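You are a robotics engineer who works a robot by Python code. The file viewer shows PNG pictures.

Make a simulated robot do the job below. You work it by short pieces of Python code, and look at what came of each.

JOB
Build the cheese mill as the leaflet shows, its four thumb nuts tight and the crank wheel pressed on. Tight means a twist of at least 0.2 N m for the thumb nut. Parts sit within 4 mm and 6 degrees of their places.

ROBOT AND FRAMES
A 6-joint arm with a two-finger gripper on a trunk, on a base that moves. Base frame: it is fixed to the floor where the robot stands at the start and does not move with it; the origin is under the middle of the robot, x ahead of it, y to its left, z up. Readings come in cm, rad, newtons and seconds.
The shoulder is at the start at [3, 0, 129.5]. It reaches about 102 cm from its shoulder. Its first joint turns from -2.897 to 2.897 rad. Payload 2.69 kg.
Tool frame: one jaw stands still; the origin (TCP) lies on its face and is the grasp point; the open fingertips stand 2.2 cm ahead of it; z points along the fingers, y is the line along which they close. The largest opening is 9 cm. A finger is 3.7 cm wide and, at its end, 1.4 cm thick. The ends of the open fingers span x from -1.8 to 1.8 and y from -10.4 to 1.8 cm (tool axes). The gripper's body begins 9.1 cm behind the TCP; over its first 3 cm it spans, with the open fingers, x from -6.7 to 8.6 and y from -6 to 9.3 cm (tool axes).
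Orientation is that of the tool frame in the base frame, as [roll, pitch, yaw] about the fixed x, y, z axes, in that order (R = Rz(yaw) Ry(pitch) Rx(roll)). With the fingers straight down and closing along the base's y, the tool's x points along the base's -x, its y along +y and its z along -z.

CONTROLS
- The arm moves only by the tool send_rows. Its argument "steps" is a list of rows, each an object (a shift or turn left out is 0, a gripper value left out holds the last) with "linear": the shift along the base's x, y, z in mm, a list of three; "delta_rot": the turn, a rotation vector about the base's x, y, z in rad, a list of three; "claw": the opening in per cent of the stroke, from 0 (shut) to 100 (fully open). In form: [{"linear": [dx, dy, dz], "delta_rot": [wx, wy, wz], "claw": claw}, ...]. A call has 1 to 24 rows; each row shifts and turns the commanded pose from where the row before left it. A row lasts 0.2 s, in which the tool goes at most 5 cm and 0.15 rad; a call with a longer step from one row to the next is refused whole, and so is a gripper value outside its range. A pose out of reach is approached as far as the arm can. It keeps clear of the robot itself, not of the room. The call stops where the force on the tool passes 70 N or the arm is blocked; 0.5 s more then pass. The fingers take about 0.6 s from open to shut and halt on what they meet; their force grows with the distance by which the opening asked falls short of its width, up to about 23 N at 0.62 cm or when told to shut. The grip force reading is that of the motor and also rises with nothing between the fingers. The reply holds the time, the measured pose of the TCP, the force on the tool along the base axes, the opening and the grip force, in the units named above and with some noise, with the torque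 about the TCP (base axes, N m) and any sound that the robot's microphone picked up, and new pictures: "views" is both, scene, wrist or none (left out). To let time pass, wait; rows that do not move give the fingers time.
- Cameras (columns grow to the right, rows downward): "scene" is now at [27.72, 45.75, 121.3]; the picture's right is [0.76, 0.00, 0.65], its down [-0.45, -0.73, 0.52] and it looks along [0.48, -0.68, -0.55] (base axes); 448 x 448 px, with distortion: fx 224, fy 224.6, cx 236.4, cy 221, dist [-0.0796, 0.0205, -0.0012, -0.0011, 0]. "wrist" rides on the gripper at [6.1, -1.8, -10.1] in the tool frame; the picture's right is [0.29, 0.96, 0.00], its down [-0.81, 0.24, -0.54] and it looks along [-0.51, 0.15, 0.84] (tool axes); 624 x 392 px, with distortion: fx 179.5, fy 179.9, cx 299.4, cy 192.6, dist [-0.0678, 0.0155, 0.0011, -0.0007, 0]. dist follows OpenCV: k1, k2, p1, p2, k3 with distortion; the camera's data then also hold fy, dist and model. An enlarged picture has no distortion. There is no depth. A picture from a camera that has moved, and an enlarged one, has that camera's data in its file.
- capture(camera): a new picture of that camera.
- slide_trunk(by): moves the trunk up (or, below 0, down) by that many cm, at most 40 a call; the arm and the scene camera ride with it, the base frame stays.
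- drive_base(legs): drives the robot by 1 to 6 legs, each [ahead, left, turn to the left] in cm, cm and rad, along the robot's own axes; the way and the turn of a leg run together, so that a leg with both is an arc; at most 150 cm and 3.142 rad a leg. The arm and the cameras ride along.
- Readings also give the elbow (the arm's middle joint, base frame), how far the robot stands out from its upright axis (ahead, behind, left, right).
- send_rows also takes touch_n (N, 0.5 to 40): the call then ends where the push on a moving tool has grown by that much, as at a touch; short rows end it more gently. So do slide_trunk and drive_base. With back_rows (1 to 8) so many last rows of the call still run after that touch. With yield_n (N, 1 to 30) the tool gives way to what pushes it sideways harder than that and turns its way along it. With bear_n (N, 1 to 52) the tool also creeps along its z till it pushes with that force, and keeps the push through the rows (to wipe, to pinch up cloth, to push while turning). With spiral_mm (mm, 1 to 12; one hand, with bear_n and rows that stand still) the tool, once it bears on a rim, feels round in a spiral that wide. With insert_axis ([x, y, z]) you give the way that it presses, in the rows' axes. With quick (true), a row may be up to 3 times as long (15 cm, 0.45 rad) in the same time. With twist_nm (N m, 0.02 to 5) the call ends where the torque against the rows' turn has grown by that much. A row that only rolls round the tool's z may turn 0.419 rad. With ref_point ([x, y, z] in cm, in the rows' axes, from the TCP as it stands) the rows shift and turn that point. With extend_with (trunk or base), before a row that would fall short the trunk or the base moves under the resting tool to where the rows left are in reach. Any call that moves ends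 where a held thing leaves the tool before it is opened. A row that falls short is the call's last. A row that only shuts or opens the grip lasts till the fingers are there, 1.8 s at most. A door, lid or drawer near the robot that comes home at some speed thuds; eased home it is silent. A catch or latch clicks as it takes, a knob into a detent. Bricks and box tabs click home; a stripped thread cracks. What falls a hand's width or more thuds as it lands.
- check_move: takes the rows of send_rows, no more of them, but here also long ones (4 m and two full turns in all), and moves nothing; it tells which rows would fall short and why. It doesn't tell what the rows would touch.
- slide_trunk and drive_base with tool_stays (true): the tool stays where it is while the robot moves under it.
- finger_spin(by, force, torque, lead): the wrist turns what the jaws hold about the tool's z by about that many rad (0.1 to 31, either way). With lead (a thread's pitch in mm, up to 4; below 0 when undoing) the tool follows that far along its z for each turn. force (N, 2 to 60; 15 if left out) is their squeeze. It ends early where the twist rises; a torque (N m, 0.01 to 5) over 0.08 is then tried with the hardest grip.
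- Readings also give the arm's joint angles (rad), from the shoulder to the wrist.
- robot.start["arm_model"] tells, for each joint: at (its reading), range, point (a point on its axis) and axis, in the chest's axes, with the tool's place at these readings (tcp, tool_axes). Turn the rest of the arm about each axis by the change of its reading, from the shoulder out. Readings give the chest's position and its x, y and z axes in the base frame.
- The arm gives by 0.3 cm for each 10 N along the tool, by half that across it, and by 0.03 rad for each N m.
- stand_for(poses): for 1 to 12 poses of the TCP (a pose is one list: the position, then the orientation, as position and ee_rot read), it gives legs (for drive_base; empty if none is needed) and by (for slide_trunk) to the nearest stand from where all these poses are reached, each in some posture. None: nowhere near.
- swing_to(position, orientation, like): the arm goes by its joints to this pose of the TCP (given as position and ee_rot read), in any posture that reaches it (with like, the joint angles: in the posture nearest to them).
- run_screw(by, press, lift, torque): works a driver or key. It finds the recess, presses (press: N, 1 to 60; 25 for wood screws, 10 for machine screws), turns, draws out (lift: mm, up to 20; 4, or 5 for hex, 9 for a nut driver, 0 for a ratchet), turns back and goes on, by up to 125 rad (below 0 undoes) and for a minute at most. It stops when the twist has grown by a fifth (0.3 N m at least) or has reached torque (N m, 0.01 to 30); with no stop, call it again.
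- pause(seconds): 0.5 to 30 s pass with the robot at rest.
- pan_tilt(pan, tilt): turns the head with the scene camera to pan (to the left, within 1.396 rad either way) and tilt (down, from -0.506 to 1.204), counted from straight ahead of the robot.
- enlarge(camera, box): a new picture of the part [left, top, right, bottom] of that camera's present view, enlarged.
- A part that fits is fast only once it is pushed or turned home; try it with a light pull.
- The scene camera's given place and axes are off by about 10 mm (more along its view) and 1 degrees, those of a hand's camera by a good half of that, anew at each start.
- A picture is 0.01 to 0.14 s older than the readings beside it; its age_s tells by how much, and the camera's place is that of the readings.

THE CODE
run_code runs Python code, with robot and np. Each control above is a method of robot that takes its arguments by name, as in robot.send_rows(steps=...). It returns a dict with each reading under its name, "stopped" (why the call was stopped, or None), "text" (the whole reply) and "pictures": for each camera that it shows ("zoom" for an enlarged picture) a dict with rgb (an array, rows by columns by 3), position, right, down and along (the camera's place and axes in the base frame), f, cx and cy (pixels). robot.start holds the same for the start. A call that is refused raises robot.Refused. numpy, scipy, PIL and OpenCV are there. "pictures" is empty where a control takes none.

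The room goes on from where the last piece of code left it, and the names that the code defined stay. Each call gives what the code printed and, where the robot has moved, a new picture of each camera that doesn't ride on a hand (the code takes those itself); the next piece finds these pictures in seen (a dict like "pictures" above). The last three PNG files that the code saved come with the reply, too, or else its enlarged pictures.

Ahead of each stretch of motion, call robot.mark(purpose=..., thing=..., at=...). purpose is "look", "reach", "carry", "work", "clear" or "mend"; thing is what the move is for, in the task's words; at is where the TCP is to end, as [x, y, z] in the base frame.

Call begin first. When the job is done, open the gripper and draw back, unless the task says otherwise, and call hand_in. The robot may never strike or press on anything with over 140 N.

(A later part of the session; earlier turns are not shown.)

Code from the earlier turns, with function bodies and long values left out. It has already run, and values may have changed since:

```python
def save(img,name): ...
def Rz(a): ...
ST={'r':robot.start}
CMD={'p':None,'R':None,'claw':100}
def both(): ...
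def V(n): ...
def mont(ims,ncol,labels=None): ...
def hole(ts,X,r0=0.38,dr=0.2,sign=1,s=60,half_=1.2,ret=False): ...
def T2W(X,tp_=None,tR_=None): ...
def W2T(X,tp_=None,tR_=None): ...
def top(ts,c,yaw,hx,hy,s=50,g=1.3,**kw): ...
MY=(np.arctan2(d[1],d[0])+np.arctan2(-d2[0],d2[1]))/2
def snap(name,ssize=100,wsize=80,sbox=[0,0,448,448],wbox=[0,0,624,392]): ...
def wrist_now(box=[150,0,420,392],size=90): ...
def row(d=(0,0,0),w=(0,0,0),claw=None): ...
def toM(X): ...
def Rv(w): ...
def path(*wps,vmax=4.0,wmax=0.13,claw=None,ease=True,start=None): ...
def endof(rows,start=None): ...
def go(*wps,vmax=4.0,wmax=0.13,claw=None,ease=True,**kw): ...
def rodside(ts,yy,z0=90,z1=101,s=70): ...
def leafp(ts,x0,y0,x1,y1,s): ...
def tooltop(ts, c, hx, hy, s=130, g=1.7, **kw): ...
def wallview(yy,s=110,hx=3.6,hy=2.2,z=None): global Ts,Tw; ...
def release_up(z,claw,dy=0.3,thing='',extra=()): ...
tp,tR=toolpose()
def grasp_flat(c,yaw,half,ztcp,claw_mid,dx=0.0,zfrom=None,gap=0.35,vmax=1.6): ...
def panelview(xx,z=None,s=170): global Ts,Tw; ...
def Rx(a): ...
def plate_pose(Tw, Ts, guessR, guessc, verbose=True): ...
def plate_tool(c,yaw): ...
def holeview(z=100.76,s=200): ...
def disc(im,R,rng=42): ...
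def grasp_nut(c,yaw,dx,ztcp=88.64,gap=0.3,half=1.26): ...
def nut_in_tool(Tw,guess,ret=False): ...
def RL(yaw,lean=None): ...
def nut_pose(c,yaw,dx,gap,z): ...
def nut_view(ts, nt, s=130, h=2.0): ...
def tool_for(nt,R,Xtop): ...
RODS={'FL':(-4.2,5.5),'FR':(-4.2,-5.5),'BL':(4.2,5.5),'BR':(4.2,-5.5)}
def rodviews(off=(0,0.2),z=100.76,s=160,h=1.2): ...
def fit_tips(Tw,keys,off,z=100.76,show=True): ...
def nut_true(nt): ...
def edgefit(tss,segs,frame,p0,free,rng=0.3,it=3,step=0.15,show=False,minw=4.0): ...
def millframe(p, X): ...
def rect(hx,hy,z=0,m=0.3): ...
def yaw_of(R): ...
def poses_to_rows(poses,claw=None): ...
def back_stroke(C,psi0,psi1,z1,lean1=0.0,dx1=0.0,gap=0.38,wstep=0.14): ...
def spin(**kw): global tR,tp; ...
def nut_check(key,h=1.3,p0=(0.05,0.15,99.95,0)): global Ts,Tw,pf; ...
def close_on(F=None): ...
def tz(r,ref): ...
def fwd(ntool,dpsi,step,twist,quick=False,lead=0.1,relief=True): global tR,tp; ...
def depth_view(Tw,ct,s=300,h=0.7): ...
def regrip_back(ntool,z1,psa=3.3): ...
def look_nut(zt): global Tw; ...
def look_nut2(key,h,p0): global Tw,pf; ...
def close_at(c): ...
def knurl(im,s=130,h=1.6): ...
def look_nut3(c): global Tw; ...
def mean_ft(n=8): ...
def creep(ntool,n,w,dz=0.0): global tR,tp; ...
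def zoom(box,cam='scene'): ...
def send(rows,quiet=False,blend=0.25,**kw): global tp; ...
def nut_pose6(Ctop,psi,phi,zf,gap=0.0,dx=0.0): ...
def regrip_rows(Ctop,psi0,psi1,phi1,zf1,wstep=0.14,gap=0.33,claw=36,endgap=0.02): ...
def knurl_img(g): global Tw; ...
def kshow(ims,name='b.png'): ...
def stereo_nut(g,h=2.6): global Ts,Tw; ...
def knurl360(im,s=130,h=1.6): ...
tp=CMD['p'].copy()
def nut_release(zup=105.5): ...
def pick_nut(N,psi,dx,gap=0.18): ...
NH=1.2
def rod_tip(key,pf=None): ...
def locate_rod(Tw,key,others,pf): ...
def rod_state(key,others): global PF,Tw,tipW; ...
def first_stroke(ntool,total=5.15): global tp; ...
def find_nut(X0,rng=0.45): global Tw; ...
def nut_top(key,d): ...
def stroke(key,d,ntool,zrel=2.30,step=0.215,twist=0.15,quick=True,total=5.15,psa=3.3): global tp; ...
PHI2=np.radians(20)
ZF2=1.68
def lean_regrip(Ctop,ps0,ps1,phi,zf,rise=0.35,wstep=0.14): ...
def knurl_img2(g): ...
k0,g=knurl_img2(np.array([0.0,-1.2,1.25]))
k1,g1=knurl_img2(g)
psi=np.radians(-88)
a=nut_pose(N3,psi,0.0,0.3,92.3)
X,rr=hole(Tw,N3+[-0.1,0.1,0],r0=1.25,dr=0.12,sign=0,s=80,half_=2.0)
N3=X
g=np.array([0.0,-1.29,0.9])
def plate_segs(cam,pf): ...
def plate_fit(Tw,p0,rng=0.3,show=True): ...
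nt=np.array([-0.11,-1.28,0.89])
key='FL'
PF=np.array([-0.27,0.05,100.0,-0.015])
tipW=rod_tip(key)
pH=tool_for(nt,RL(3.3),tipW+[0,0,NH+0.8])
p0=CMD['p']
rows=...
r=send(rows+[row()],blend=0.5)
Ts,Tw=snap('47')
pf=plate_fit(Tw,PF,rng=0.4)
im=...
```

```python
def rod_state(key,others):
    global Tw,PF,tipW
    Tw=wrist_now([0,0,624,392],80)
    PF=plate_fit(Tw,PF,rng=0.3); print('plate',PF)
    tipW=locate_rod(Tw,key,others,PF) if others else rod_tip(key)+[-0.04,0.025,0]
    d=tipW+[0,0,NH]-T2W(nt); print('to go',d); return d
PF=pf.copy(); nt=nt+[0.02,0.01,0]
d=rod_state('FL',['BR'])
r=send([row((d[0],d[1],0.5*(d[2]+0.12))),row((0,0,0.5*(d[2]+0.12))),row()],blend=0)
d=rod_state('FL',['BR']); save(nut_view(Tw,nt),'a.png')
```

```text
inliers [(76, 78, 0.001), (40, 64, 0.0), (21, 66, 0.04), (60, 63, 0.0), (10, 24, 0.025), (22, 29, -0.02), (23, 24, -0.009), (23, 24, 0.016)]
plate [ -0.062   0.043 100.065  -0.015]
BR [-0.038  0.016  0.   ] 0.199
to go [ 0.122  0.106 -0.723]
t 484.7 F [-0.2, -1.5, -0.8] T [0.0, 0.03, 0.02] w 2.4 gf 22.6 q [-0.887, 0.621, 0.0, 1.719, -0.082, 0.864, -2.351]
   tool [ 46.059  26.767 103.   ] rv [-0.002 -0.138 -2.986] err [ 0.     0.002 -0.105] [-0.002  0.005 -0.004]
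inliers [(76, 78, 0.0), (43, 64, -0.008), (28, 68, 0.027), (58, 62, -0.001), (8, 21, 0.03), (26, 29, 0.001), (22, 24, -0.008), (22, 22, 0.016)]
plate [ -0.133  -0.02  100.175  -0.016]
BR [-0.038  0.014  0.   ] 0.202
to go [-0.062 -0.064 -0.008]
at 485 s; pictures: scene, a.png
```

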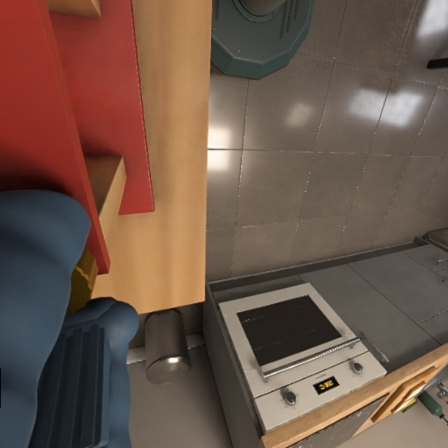

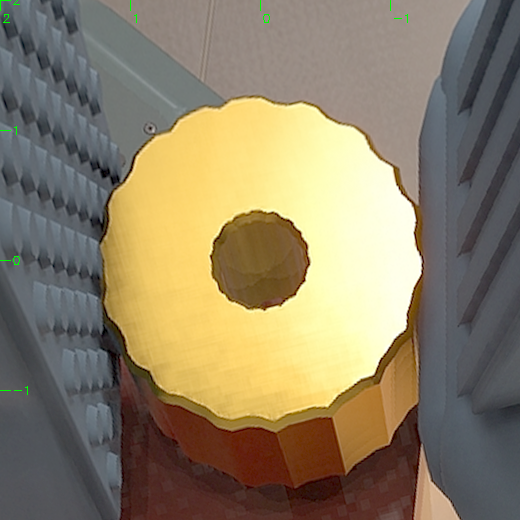

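```python
r=send([row((-0.06,-0.06,0.0))]+[row()]*5,bear_n=3.0,insert_axis=[0,0,-1])
PF[2]=100.1
d=rod_state('FL',['BR']); stereo_nut(nt,2.0)
```

```text
t 486.1 F [-1.4, -1.1, 3.4] T [-0.01, 0.04, 0.0] w 2.4 gf 22.3 q [-0.888, 0.627, 0.0, 1.721, -0.084, 0.859, -2.349]
   >> mean force: [-0.61, 0.29, 0.97]
   tool [ 45.907  26.887 102.595] rv [-0.001 -0.138 -2.986] err [0. 0. 0.] [0. 0. 0.]
inliers [(72, 75, -0.0), (38, 65, -0.009), (31, 67, 0.01), (56, 62, -0.001), (7, 22, 0.039), (28, 29, 0.009), (23, 24, -0.001), (22, 22, 0.015)]
plate [-0.196  0.155 99.959 -0.016]
BR [-0.04   0.014  0.   ] 0.2
to go [ 0.012 -0.016  0.285]
at 486 s; pictures: scene, a.png
```

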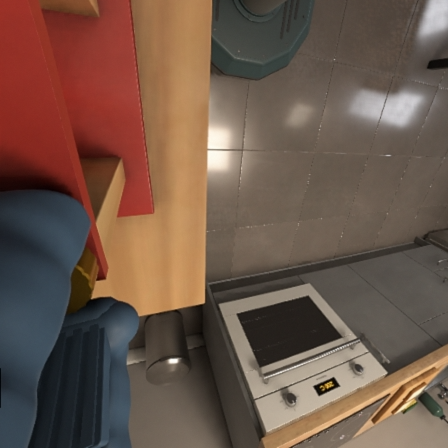

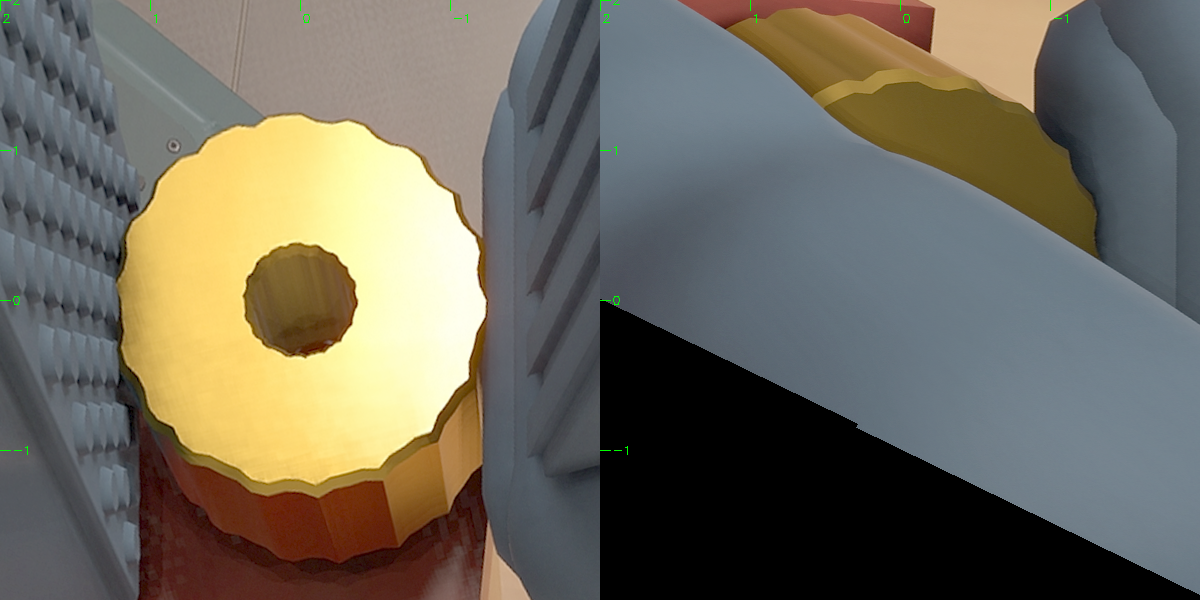

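```python
ntool=np.array([nt[0]+0.03,-1.21,0.88])
r=first_stroke(ntool,5.1)
Tw=wrist_now([0,0,624,392],80)
PF=plate_fit(Tw,[-0.22,0.08,99.98,-0.016],rng=0.4); print('plate',PF)
print('nut by plate',W2T(millframe(PF,np.array([*RODS['FL'],1.54]))))
X=find_nut(T2W(nt)); print(W2T(X))
save(mont([nut_view(Tw,W2T(X)),depth_view(Tw,W2T(X))],2),'b.png')
```

```text
t 491.4 F [-4.3, -0.6, 1.4] T [0.04, 0.04, -0.01] w 2.4 gf 22.5 q [-0.869, 0.595, 0.0, 1.784, 0.065, 0.686, 1.08]
   tool [ 45.962  28.985 102.567] rv [ 0.086 -0.01  -0.261] err [0. 0. 0.] [0. 0. 0.]
t 493.4 F [0.2, -2.9, 3.8] T [0.03, 0.07, 0.1] w 2.4 gf 22.6 q [-0.895, 0.606, 0.0, 1.766, -0.124, 0.735, 2.791]
   tool [ 46.743  27.557 102.497] yaw -1.804 err [-0.053 -0.107 -0.046] twist about nut 0.068
inliers [(59, 66, 0.001), (62, 80, -0.001), (67, 68, -0.001), (2, 4, -0.012), (7, 9, 0.019), (12, 27, -0.01), (10, 17, -0.009), (0, 2, -0.001)]
plate [-0.217 -0.041 99.982 -0.013]
nut by plate [-0.122 -1.225  0.916]
[-0.09 -1.27  0.89]
at 493 s; pictures: scene, b.png
```

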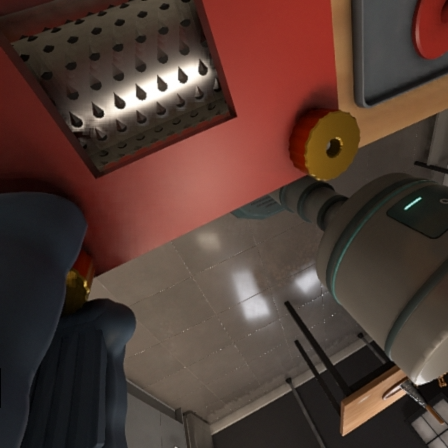

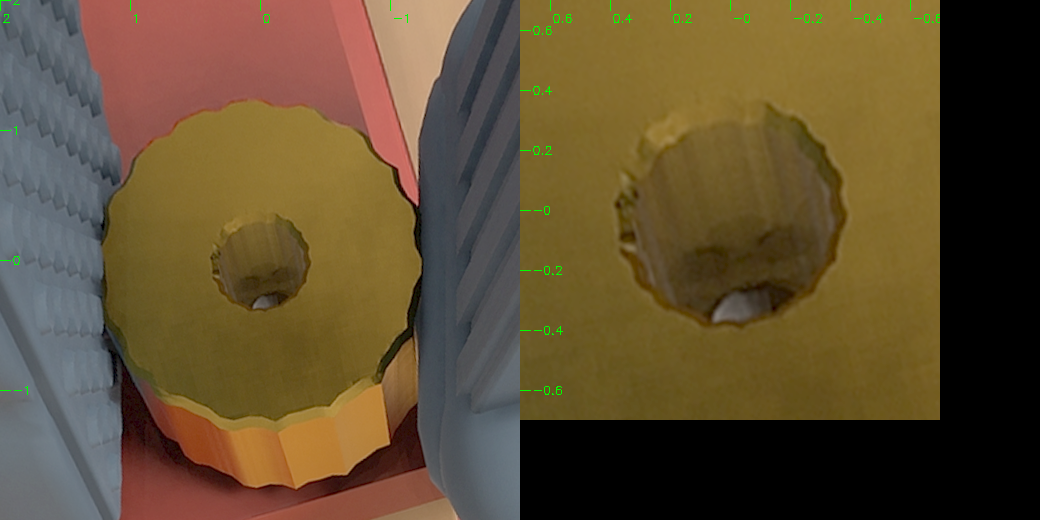

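```python
ims=[]; dN=0.82
for k in range(4):
    r,ntool,im=stroke('FL',dN,ntool,zrel=2.32 if k<3 else 2.27,step=0.23,twist=0.15,total=5.5,psa=3.7)
    if r['stopped']: break
    dN-=0.087
X=find_nut(T2W(ntool+[-0.03,-0.06,0])); print(W2T(X),dN,k)
save(depth_view(Tw,W2T(X)),'b.png'); stereo_nut(W2T(X),2.0)
```

```text
back: F [-0.1, -0.6, -0.3] q7 -2.712
nut in tool [-0.008 -1.405  0.633]
shut: F [-3.2, 0.4, 2.3] w 2.48
t 506.4 F [1.7, -1.8, -0.5] T [0.03, 0.01, 0.01] w 2.48 gf 22.4 q [-0.899, 0.604, 0.0, 1.778, -0.147, 0.717, 2.803]
   tool [ 46.722  27.538 102.284] yaw -1.796 err [-0.035 -0.098  0.017] twist about nut -0.006
back: F [-0.8, -1.7, 0.5] q7 -2.714
nut in tool [ 0.044 -1.319  0.724]
shut: F [-0.7, -0.5, 0.7] w 2.43
t 518.0 F [-3.1, -1.8, -0.6] T [0.02, 0.08, 0.04] w 2.43 gf 23.3 q [-0.899, 0.604, 0.0, 1.782, -0.148, 0.712, 2.805]
   tool [ 46.696  27.383 102.209] yaw -1.796 err [-0.123 -0.184 -0.058] twist about nut 0.01
back: F [1.3, -0.1, 0.0] q7 -2.716
nut in tool [-0.035 -1.363  0.811]
shut: F [2.4, 1.9, 0.3] w 2.49
t 529.6 F [-0.8, -2.9, 0.0] T [0.0, -0.02, -0.03] w 2.49 gf 22.9 q [-0.901, 0.607, 0.0, 1.772, -0.147, 0.726, 2.803]
   tool [ 46.757  27.66  102.345] yaw -1.794 err [-0.034 -0.004  0.079] twist about nut -0.064
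back: F [0.7, -0.6, 1.0] q7 -2.716
nut in tool [ 0.042 -1.329  0.853]
shut: F [1.9, 0.5, 1.0] w 2.43
t 540.4 F [0.0, -1.2, 0.4] T [-0.03, 0.04, -0.09] w 2.43 gf 22.7 q [-0.864, 0.597, 0.0, 1.792, 0.084, 0.667, 0.993]
   >> stopped in row 18: the torque grew by the amount asked; the commanded pose is now the measured one
   tool [ 45.959  29.056 102.25 ] yaw -0.193 err [0. 0. 0.] twist about nut -0.094
[ 0.03  -1.293  0.853] 0.559 3
at 540 s; pictures: scene, b.png, a.png
```

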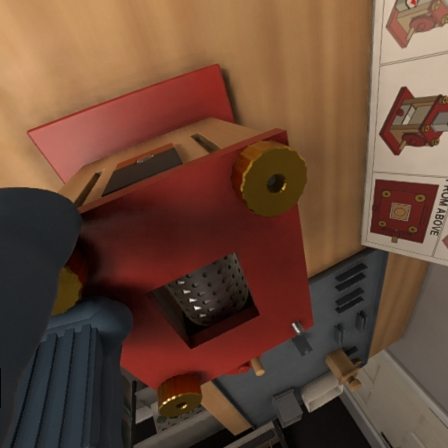

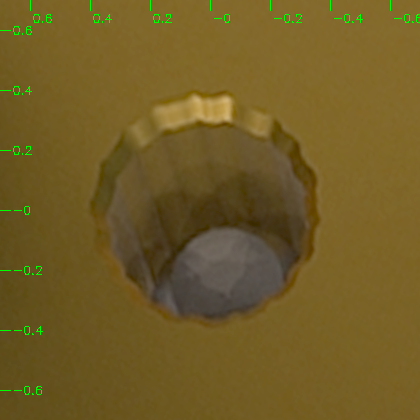

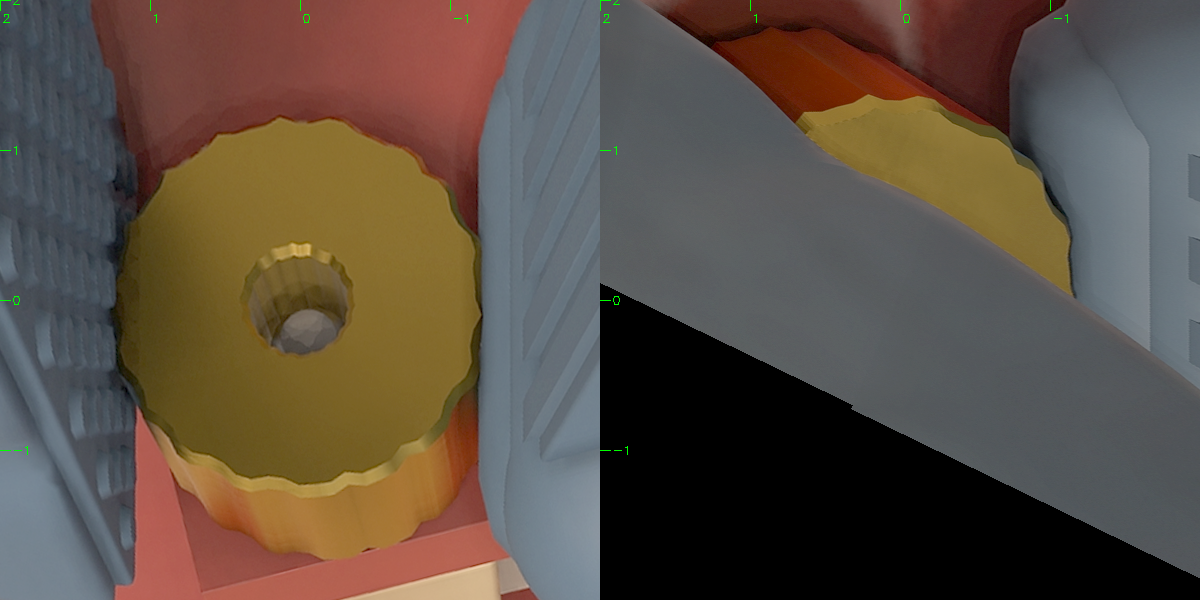

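```python
F=np.array(ST['r']['force'])
Ctop=CMD['p']+CMD['R']@[0.03,-1.22,0.96]+F*[0.013,0.013,0]; print(Ctop,PF[2]+1.2)
ps0=yaw_of(CMD['R']); ps=1.6; rows=lean_regrip(Ctop,ps0,ps,PHI2,ZF2-0.05); print(len(rows))
r=send(rows,blend=0)
g=W2T(Ctop); print(g); stereo_nut(g)
```

```text
[ 45.713  27.949 101.174] 101.18184527739177
18
t 544.3 F [-1.4, -0.7, 1.2] T [-0.01, 0.02, 0.0] w 2.67 gf 0.1 q [-0.785, 0.731, 0.0, 1.555, 0.262, 1.131, -0.969]
   tool [ 45.116  27.876 102.82 ] rv [0.275 0.285 1.588] err [ 0.095 -0.053  0.115] [0.    0.006 0.007]
[ 0.005 -1.182  1.195]
at 544 s; pictures: scene, a.png
```

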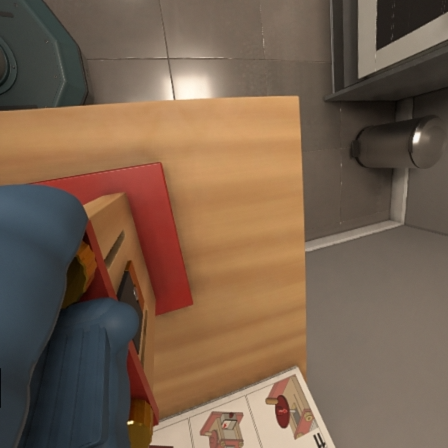

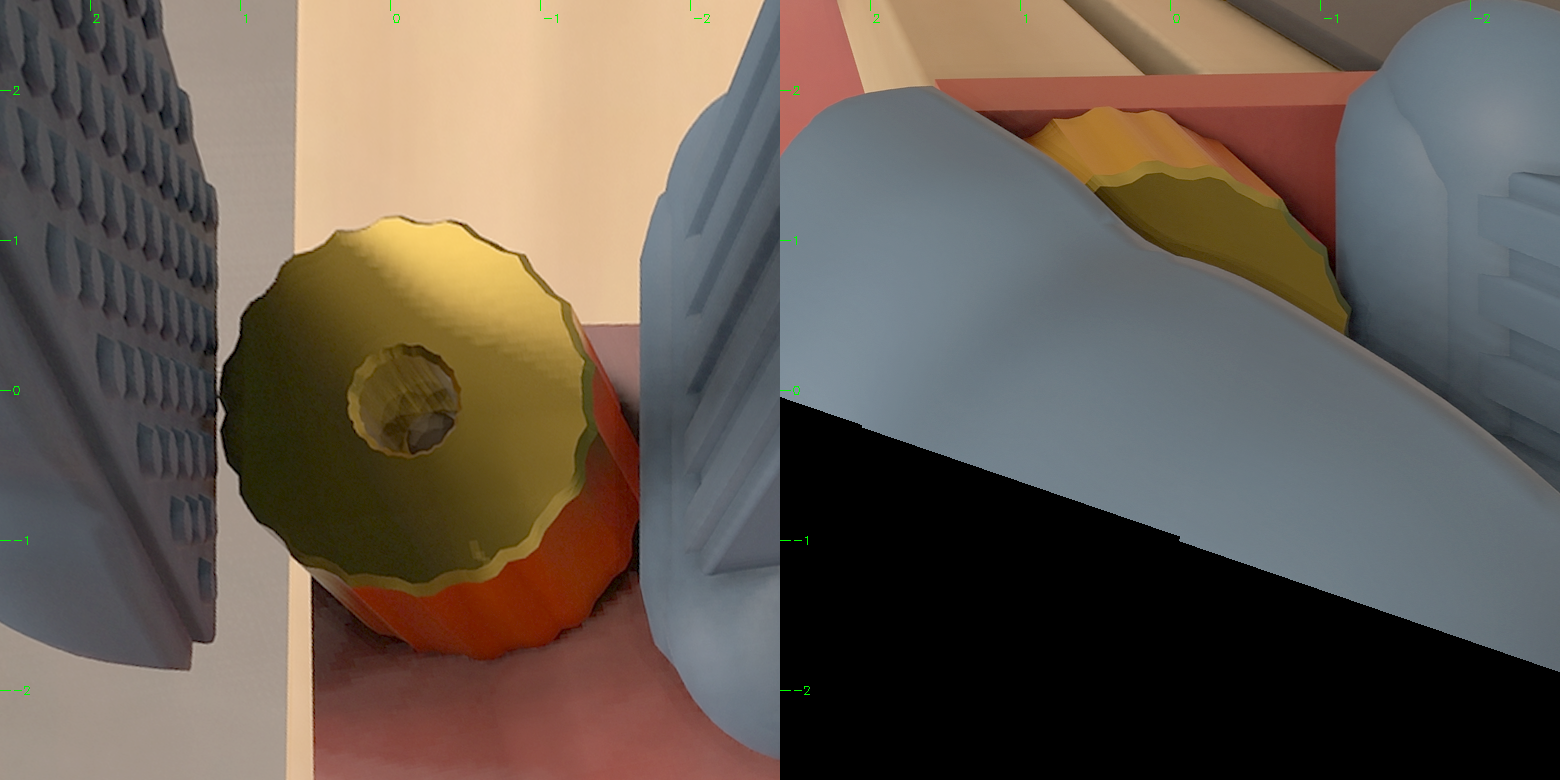

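```python
def tighten(ps,dx,dy,dz,step=0.07,twist=0.40):
    global k0,k1,g,ntool
    r=send([row(Rz(ps)@[dx,dy,dz]),row(claw=0),row()],blend=0)
    k0,g=knurl_img2(np.array([0.0,-1.2,1.25])); print(g)
    ntool=np.array([g[0]+0.03,-1.15,1.25]); y0=yaw_of(tR); ref=CMD['R']@ntool
    r=send([row()]*3+[row(w=(0,0,-step))]*21,bear_n=28,insert_axis=[0,0,-1],ref_point=[float(x) for x in ref],twist_nm=twist)
    print('turned',np.degrees((y0-yaw_of(tR))%(2*np.pi)),'twist',tz(r,tR@ntool))
    k1,g1=knurl_img2(g); print(g1)
    save(np.concatenate([knurl360(i) for i in (k0,k1)],0),'b.png'); stereo_nut(g); return r
r=tighten(ps,0.06,0.03,-0.22)
```

```text
t 545.2 F [-1.2, -1.3, 6.3] T [-0.04, 0.06, 0.0] w 2.36 gf 23.4 q [-0.784, 0.735, 0.0, 1.552, 0.264, 1.131, -0.97]
   >> mean force: [-0.96, -2.89, 6.76]
   tool [ 45.162  27.907 102.729] rv [0.277 0.285 1.59 ] err [ 0.173 -0.081  0.244] [0.001 0.007 0.008]
[ 0.025 -1.187  1.255]
t 552.5 F [1.5, 1.3, 26.8] T [-0.42, -0.01, 0.36] w 2.36 gf 23.8 q [-0.768, 0.555, 0.0, 1.909, 0.559, 0.534, 0.154]
   tool [ 45.988  28.622 102.639] rv [0.343 0.017 0.149] err [0. 0. 0.] [0. 0. 0.]
turned 83.61095233766532 twist 0.349327836933806
[ 0.238 -1.18   1.255]
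at 552 s; pictures: scene, b.png, a.png
```

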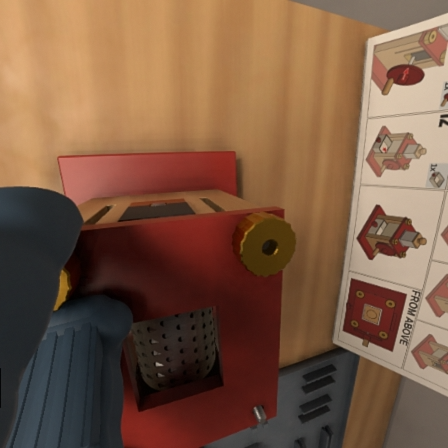

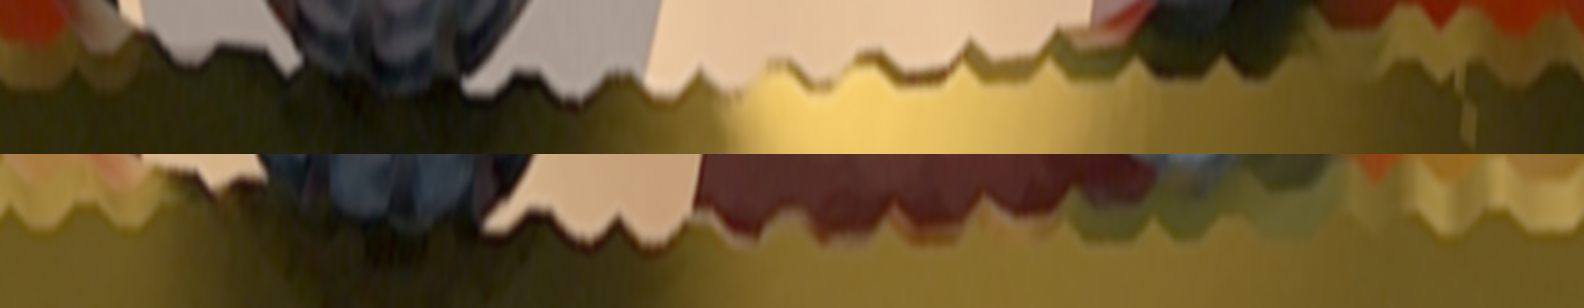

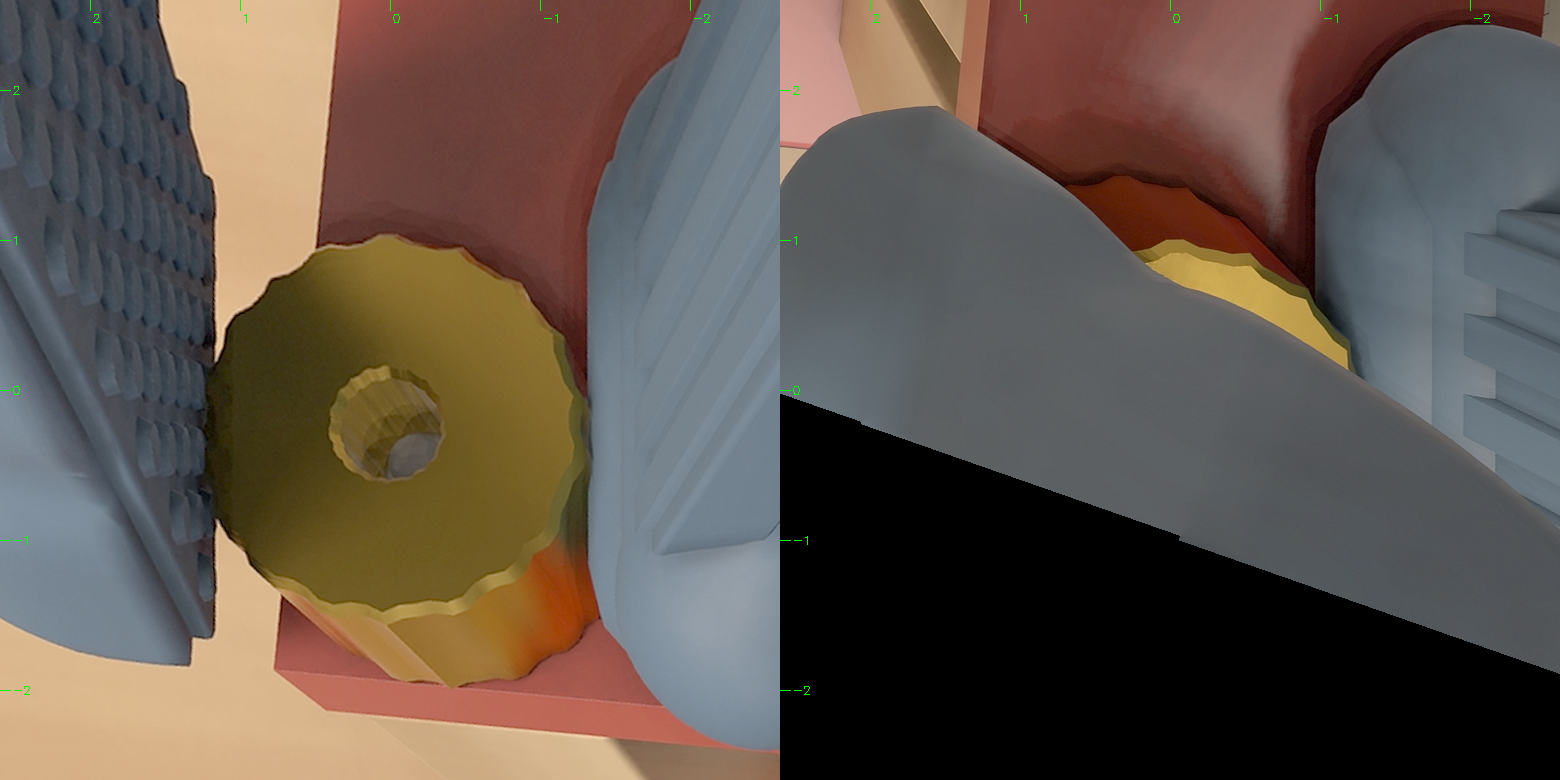

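```python
ntool=np.array([0.26,-1.15,1.25]); y0=yaw_of(tR); ref=CMD['R']@ntool
r=send([row(w=(0,0,-0.04))]*6,bear_n=28,insert_axis=[0,0,-1],ref_point=[float(x) for x in ref],twist_nm=0.07)
print('turned',np.degrees(y0-yaw_of(tR)),'twist',tz(r,tR@ntool))
k2,g1=knurl_img2(np.array([0.24,-1.18,1.255])); print(g1)
save(np.concatenate([knurl360(i) for i in (k0,k1,k2)],0),'b.png')
# room round the fourth nut, from the pictures taken at the third
N4=np.array([78.33,-42.07,87.55])
for n in ['s45','s46']:
    X,rr=hole(V(n),N4,r0=1.25,dr=0.15,sign=0,s=80,half_=2.0); print(n,X,rr)
ims=[top(V(n),N4,0,5.5,5.5,s=70,g=2.2) for n in ['s45','s46']]
save(mont(ims,2),'a.png'); print([V(n)[0]['position'] for n in ['s45','s46']])
```

```text
t 555.2 F [-1.8, -1.2, 2.1] T [-0.05, -0.01, 0.16] w 2.36 gf 23.1 q [-0.784, 0.532, 0.0, 1.95, 0.541, 0.452, 0.347]
   >> stopped in row 6: the torque grew by the amount asked; the commanded pose is now the measured one
   tool [ 46.136  28.468 102.535] rv [ 0.347 -0.018 -0.029] err [0. 0. 0.] [0. 0. 0.]
turned 10.340566529058693 twist 0.16854297780965533
[ 0.303 -1.17   1.258]
s45 [ 78.262 -42.072  87.55 ] 1.2448403173832523
s46 [ 78.248 -42.108  87.55 ] 1.2448091403667936
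[array([ 81.567, -40.689,  97.707]), array([ 81.344, -40.514,  93.915])]
at 555 s; pictures: scene, b.png, a.png
```

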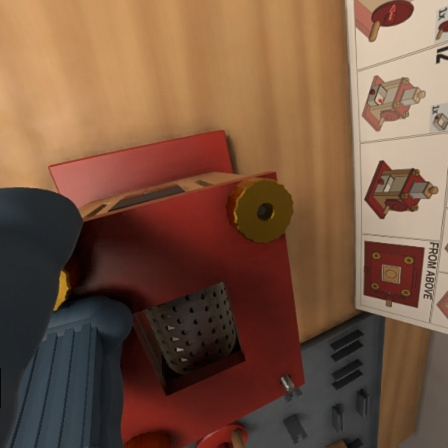

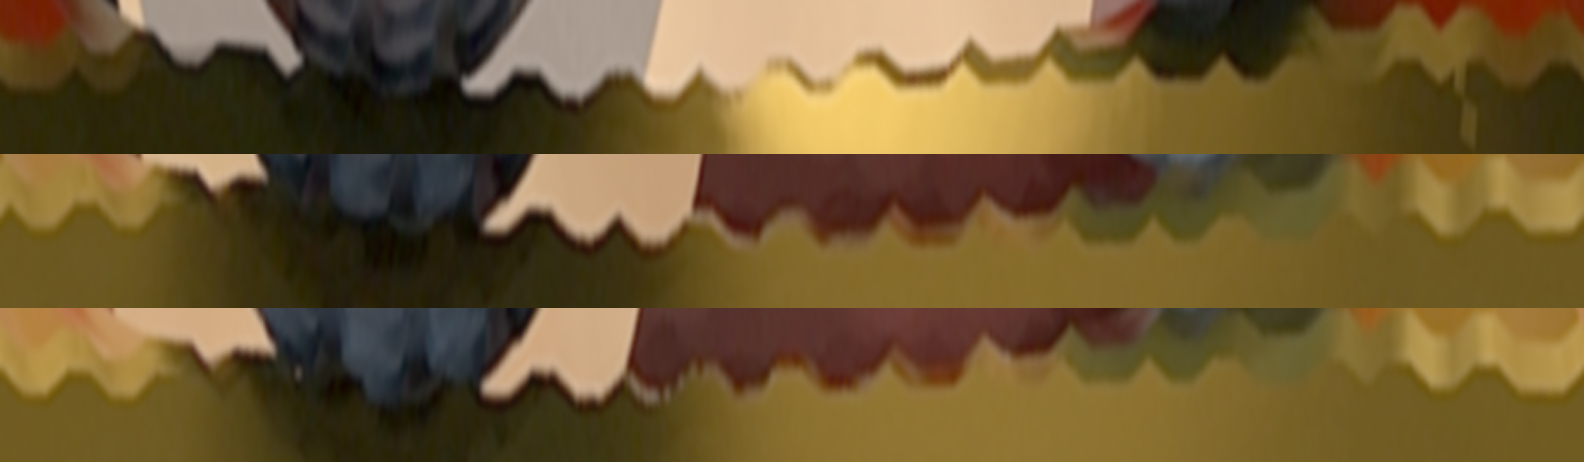

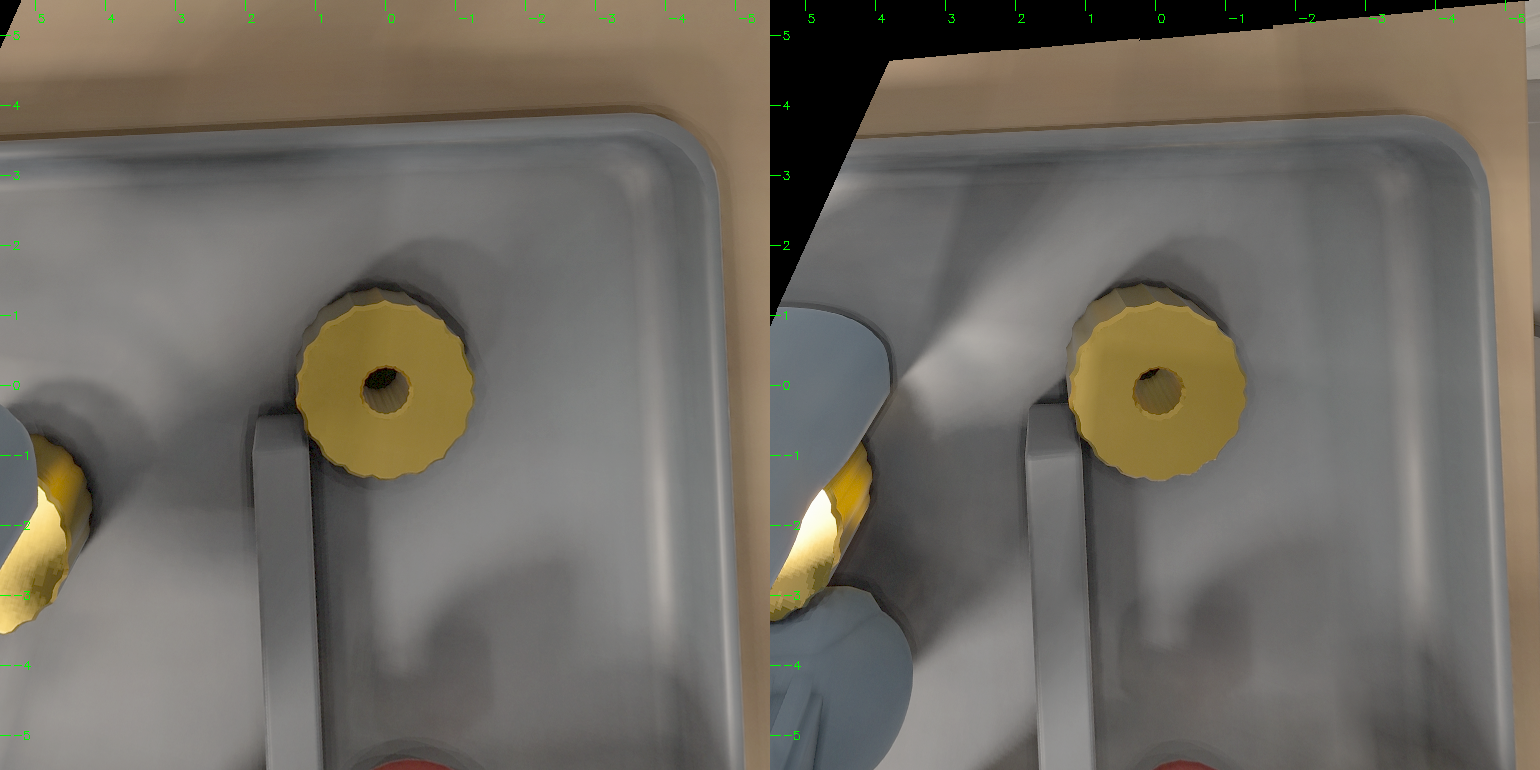

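```python
def leave_nut(zup=105.5):
    ps=yaw_of(CMD['R']); F=np.array(ST['r']['force']); u=max(0.08,F[2]/28.0)
    robot.mark(purpose='clear',thing='thumb nut',at=[float(CMD['p'][0]),float(CMD['p'][1]),zup])
    rows=[row((0,0,u)),row(claw=30),row(Rz(ps)@[0,0.08,0.7],claw=33),row((0,0,zup-CMD['p'][2]-u-0.7),claw=36)]
    r=send(rows,quiet=True,blend=0); print(r['force'],r['stopped'])
leave_nut()
N4=np.array([78.26,-42.08,87.55]); psi=np.radians(-45)
a=nut_pose(N4,psi,0.0,0.3,92.6)
robot.mark(purpose='reach',thing='thumb nut',at=[float(a[0]),float(a[1]),88.5])
rows=path(((56,8,106),RL(-0.3,0.22)),((76,-34,102),RL(psi)),((a[0],a[1],98.0),None),vmax=4.5)
rows+=path((a,None),vmax=2.5,start=endof(rows))
print(len(rows),robot.check_move(steps=rows[:24])['text'])
r=send(rows+[row()],blend=0.5)
Ts,Tw=snap('48')
im=[top(Tw,N4,psi,5,6,s=65,g=1.8),top(Ts,N4,psi,5,6,s=65,g=1.8)]
save(mont(im,2),'a.png'); both()
```

```text
[-0.1, 0.3, 0.9] None
23 every row is in reach
t 562.2 F [0.0, 1.1, -0.5] T [-0.03, 0.03, 0.03] w 3.3 gf 0.0 q [0.384, 1.145, 0.0, 0.963, 0.098, 1.0, 0.349]
   tool [ 79.264 -41.027  92.715] rv [ 0.084 -0.034 -0.783] err [-0.047 -0.022  0.058] [ 0.001 -0.     0.001]
at 562 s; pictures: scene, a.png, both.png
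```

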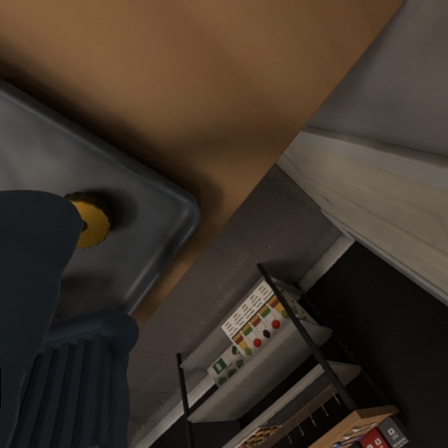

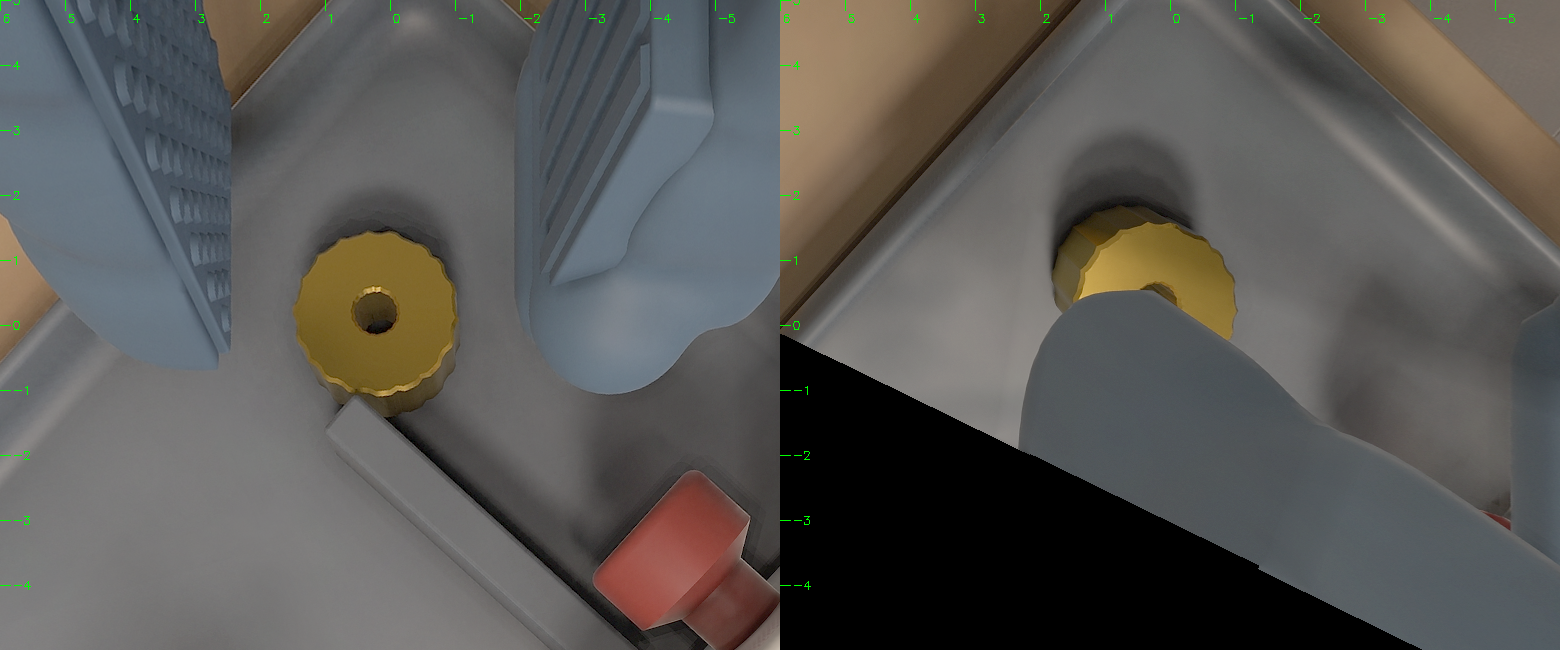

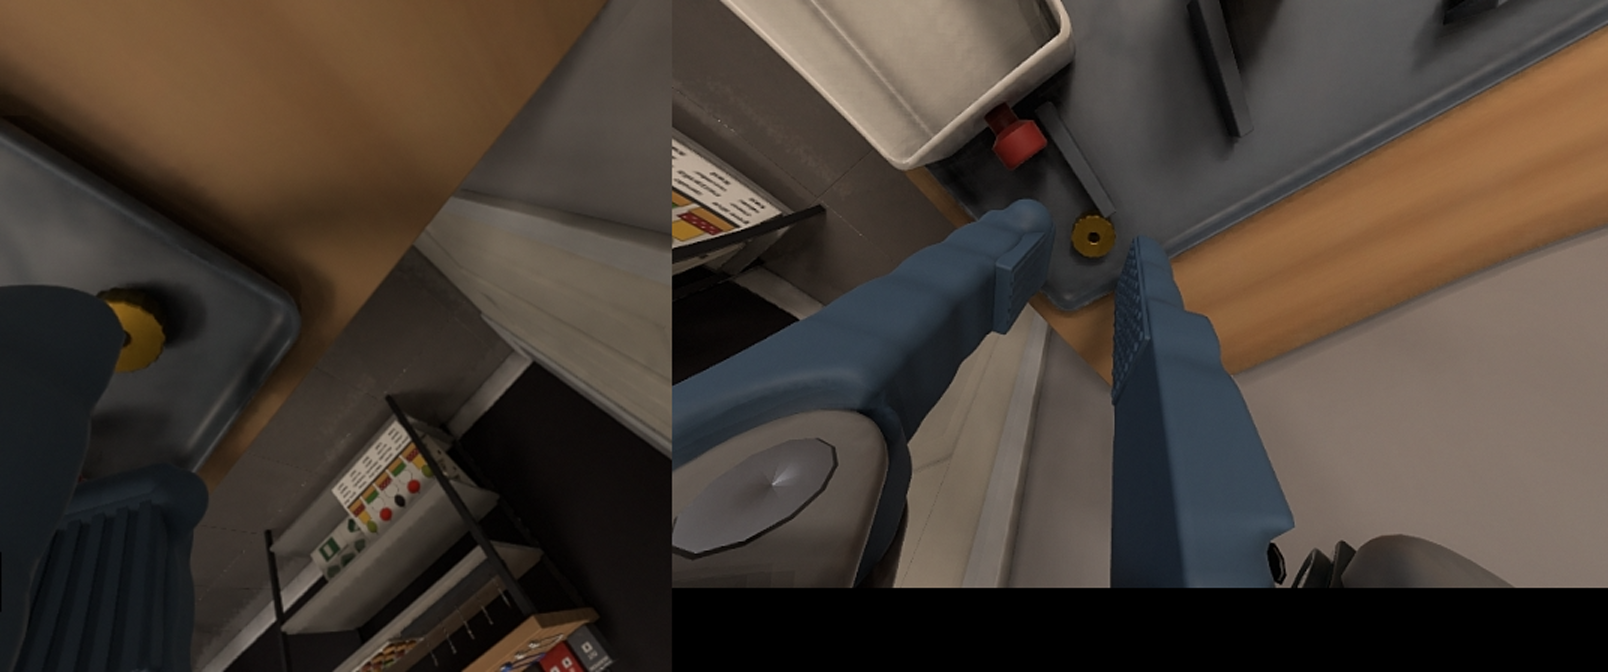

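```python
X,rr=hole(Tw,N4+Rz(psi)@[0.2,0.22,0],r0=1.25,dr=0.1,sign=0,s=80,half_=2.0); print(X,rr); N4=X
def pick_nut(N,psi,dx,gap=0.18):
    a=nut_pose(N,psi,dx,gap+0.1,91.0); b=nut_pose(N,psi,dx,gap,88.85)
    rows=path((a,RL(psi)),(b+[0,0,0.5],None),(b,None),vmax=1.3,ease=False)+[row((0,0,-0.08))]*9
    return send(rows,touch_n=2.5,blend=0)
r=pick_nut(N4,psi,-0.15,gap=0.14)
if r['stopped'] and tp[2]<88.8:
    r=send([row(claw=30),row(claw=0),row()],blend=0)
g=np.array([-0.15,-1.29,0.9]); stereo_nut(g)
```

```text
[ 78.539 -42.067  87.55 ] 1.229929303470526
t 565.7 F [0.0, 0.3, -0.8] T [0.01, -0.01, -0.01] w 3.3 gf 0.1 q [0.382, 1.215, 0.0, 0.939, 0.101, 0.956, 0.346]
   >> stopped in row 10: the force on the tool changed by as much as was asked; the commanded pose now lies on the row's line, as far along as the tool got
   tool [ 79.305 -40.912  88.493] rv [ 0.085 -0.031 -0.784] err [-0.113  0.065  0.   ] [0.004 0.002 0.001]
t 566.6 F [0.1, -0.3, 0.4] T [0.01, 0.04, -0.01] w 2.39 gf 23.5 q [0.38, 1.211, 0.0, 0.946, 0.098, 0.946, 0.347]
   >> mean force: [0.03, 0.1, 0.45]
   tool [ 79.331 -40.786  88.596] rv [ 0.08  -0.04  -0.784] err [-0.087  0.19   0.102] [-0.005 -0.005  0.   ]
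at 567 s; pictures: scene, a.png
```

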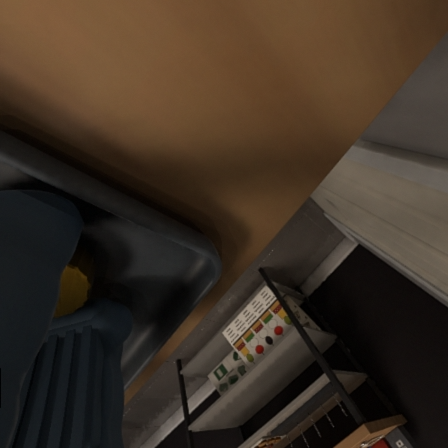

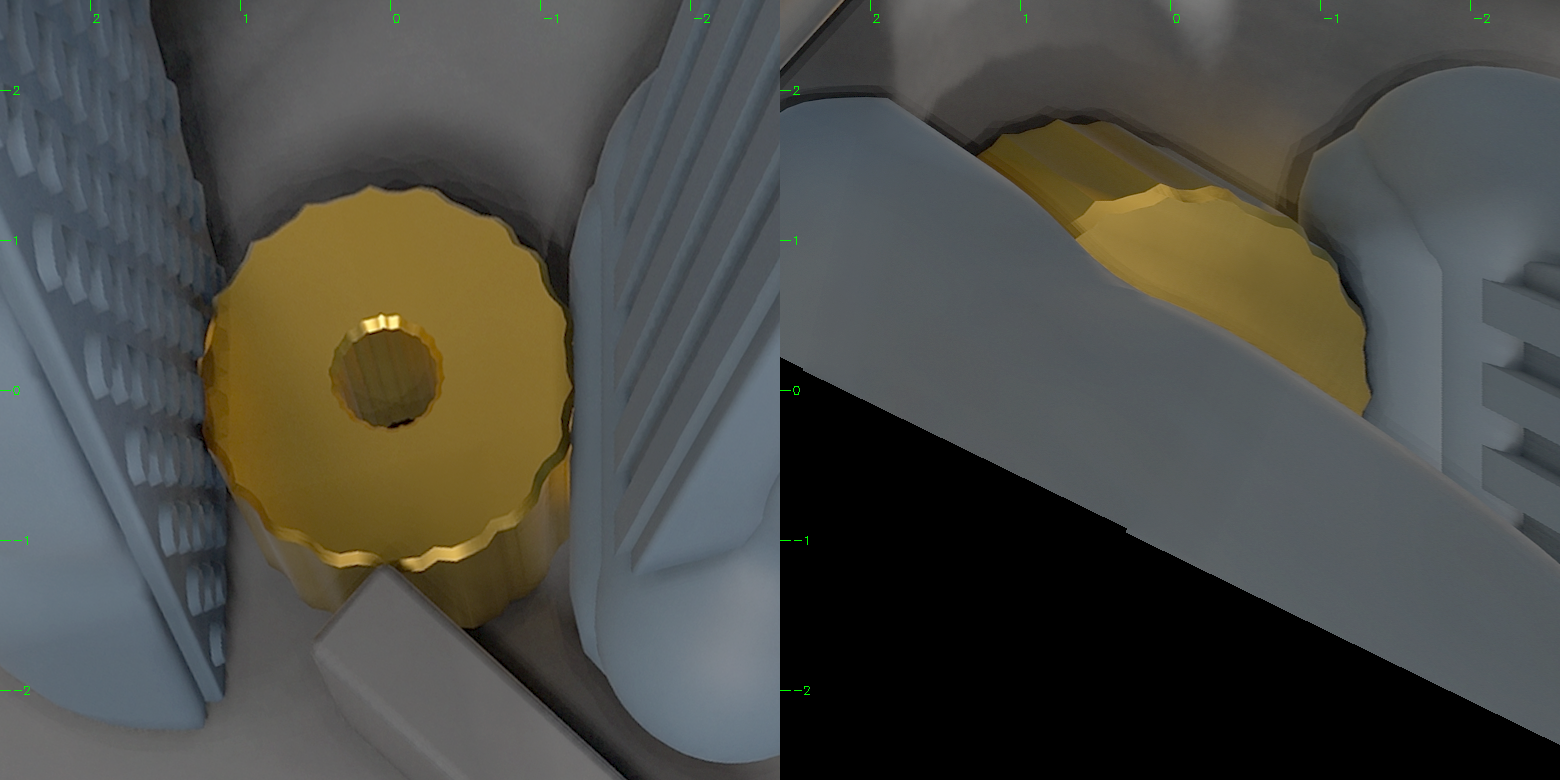

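```python
nt=np.array([-0.27,-1.27,0.87]); key='BR'; PF=np.array([-0.18,0.05,100.03,-0.015]); tipW=rod_tip(key)
PSB=3.4
pH=tool_for(nt,RL(PSB),tipW+[0,0,NH+0.8]); print(pH)
robot.mark(purpose='carry',thing='thumb nut',at=[float(pH[0]),float(pH[1]),float(pH[2]-1.1)])
p0=CMD['p']; aw=Rz(psi)@[0.12,0,0]
rows=path((p0+aw+[0,0,1.0],None),(p0+aw+[0,0,4.0],None),(p0+[0,0.5,9.0],RL(psi+0.15)),vmax=2.5,ease=False)
rows+=path(((75,-29,102),RL(0.2)),((66,-9,106),RL(1.5)),((58.5,9,107),RL(2.7)),(pH+[0.6,-1.2,2.2],RL(PSB-0.2)),(pH,RL(PSB)),vmax=4.0,wmax=0.148,start=endof(rows))
print(len(rows),robot.check_move(steps=rows[:24])['text'])
r=send(rows+[row()],blend=0.5)
Ts,Tw=snap('49')
pf=plate_fit(Tw,PF,rng=0.4); print(pf)
im=[top(Tw,millframe(pf,np.array([0,0,0.])),MY+pf[3],8,9,s=45),top(Ts,millframe(pf,np.array([0,0,0.])),MY+pf[3],8,9,s=45)]
save(mont(im,2),'b.png'); stereo_nut(nt,2.0)
```

```text
[ 55.232  16.281 103.727]
33 every row is in reach
t 575.0 F [-0.2, -0.4, -0.4] T [-0.01, -0.01, 0.0] w 2.39 gf 23.0 q [-0.644, 0.592, 0.0, 1.745, -0.112, 0.841, -2.676]
   tool [ 55.19   16.336 103.878] rv [ 0.01  -0.134 -2.885] err [-0.029 -0.063  0.042] [-0.003  0.    -0.001]
inliers [(85, 86, -0.001), (20, 24, 0.013), (47, 57, 0.001), (50, 65, -0.0), (13, 14, 0.008), (1, 1, 0.0), (15, 18, -0.008), (4, 12, -0.045)]
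[-0.145  0.104 99.993 -0.016]
at 575 s; pictures: scene, b.png, a.png
```

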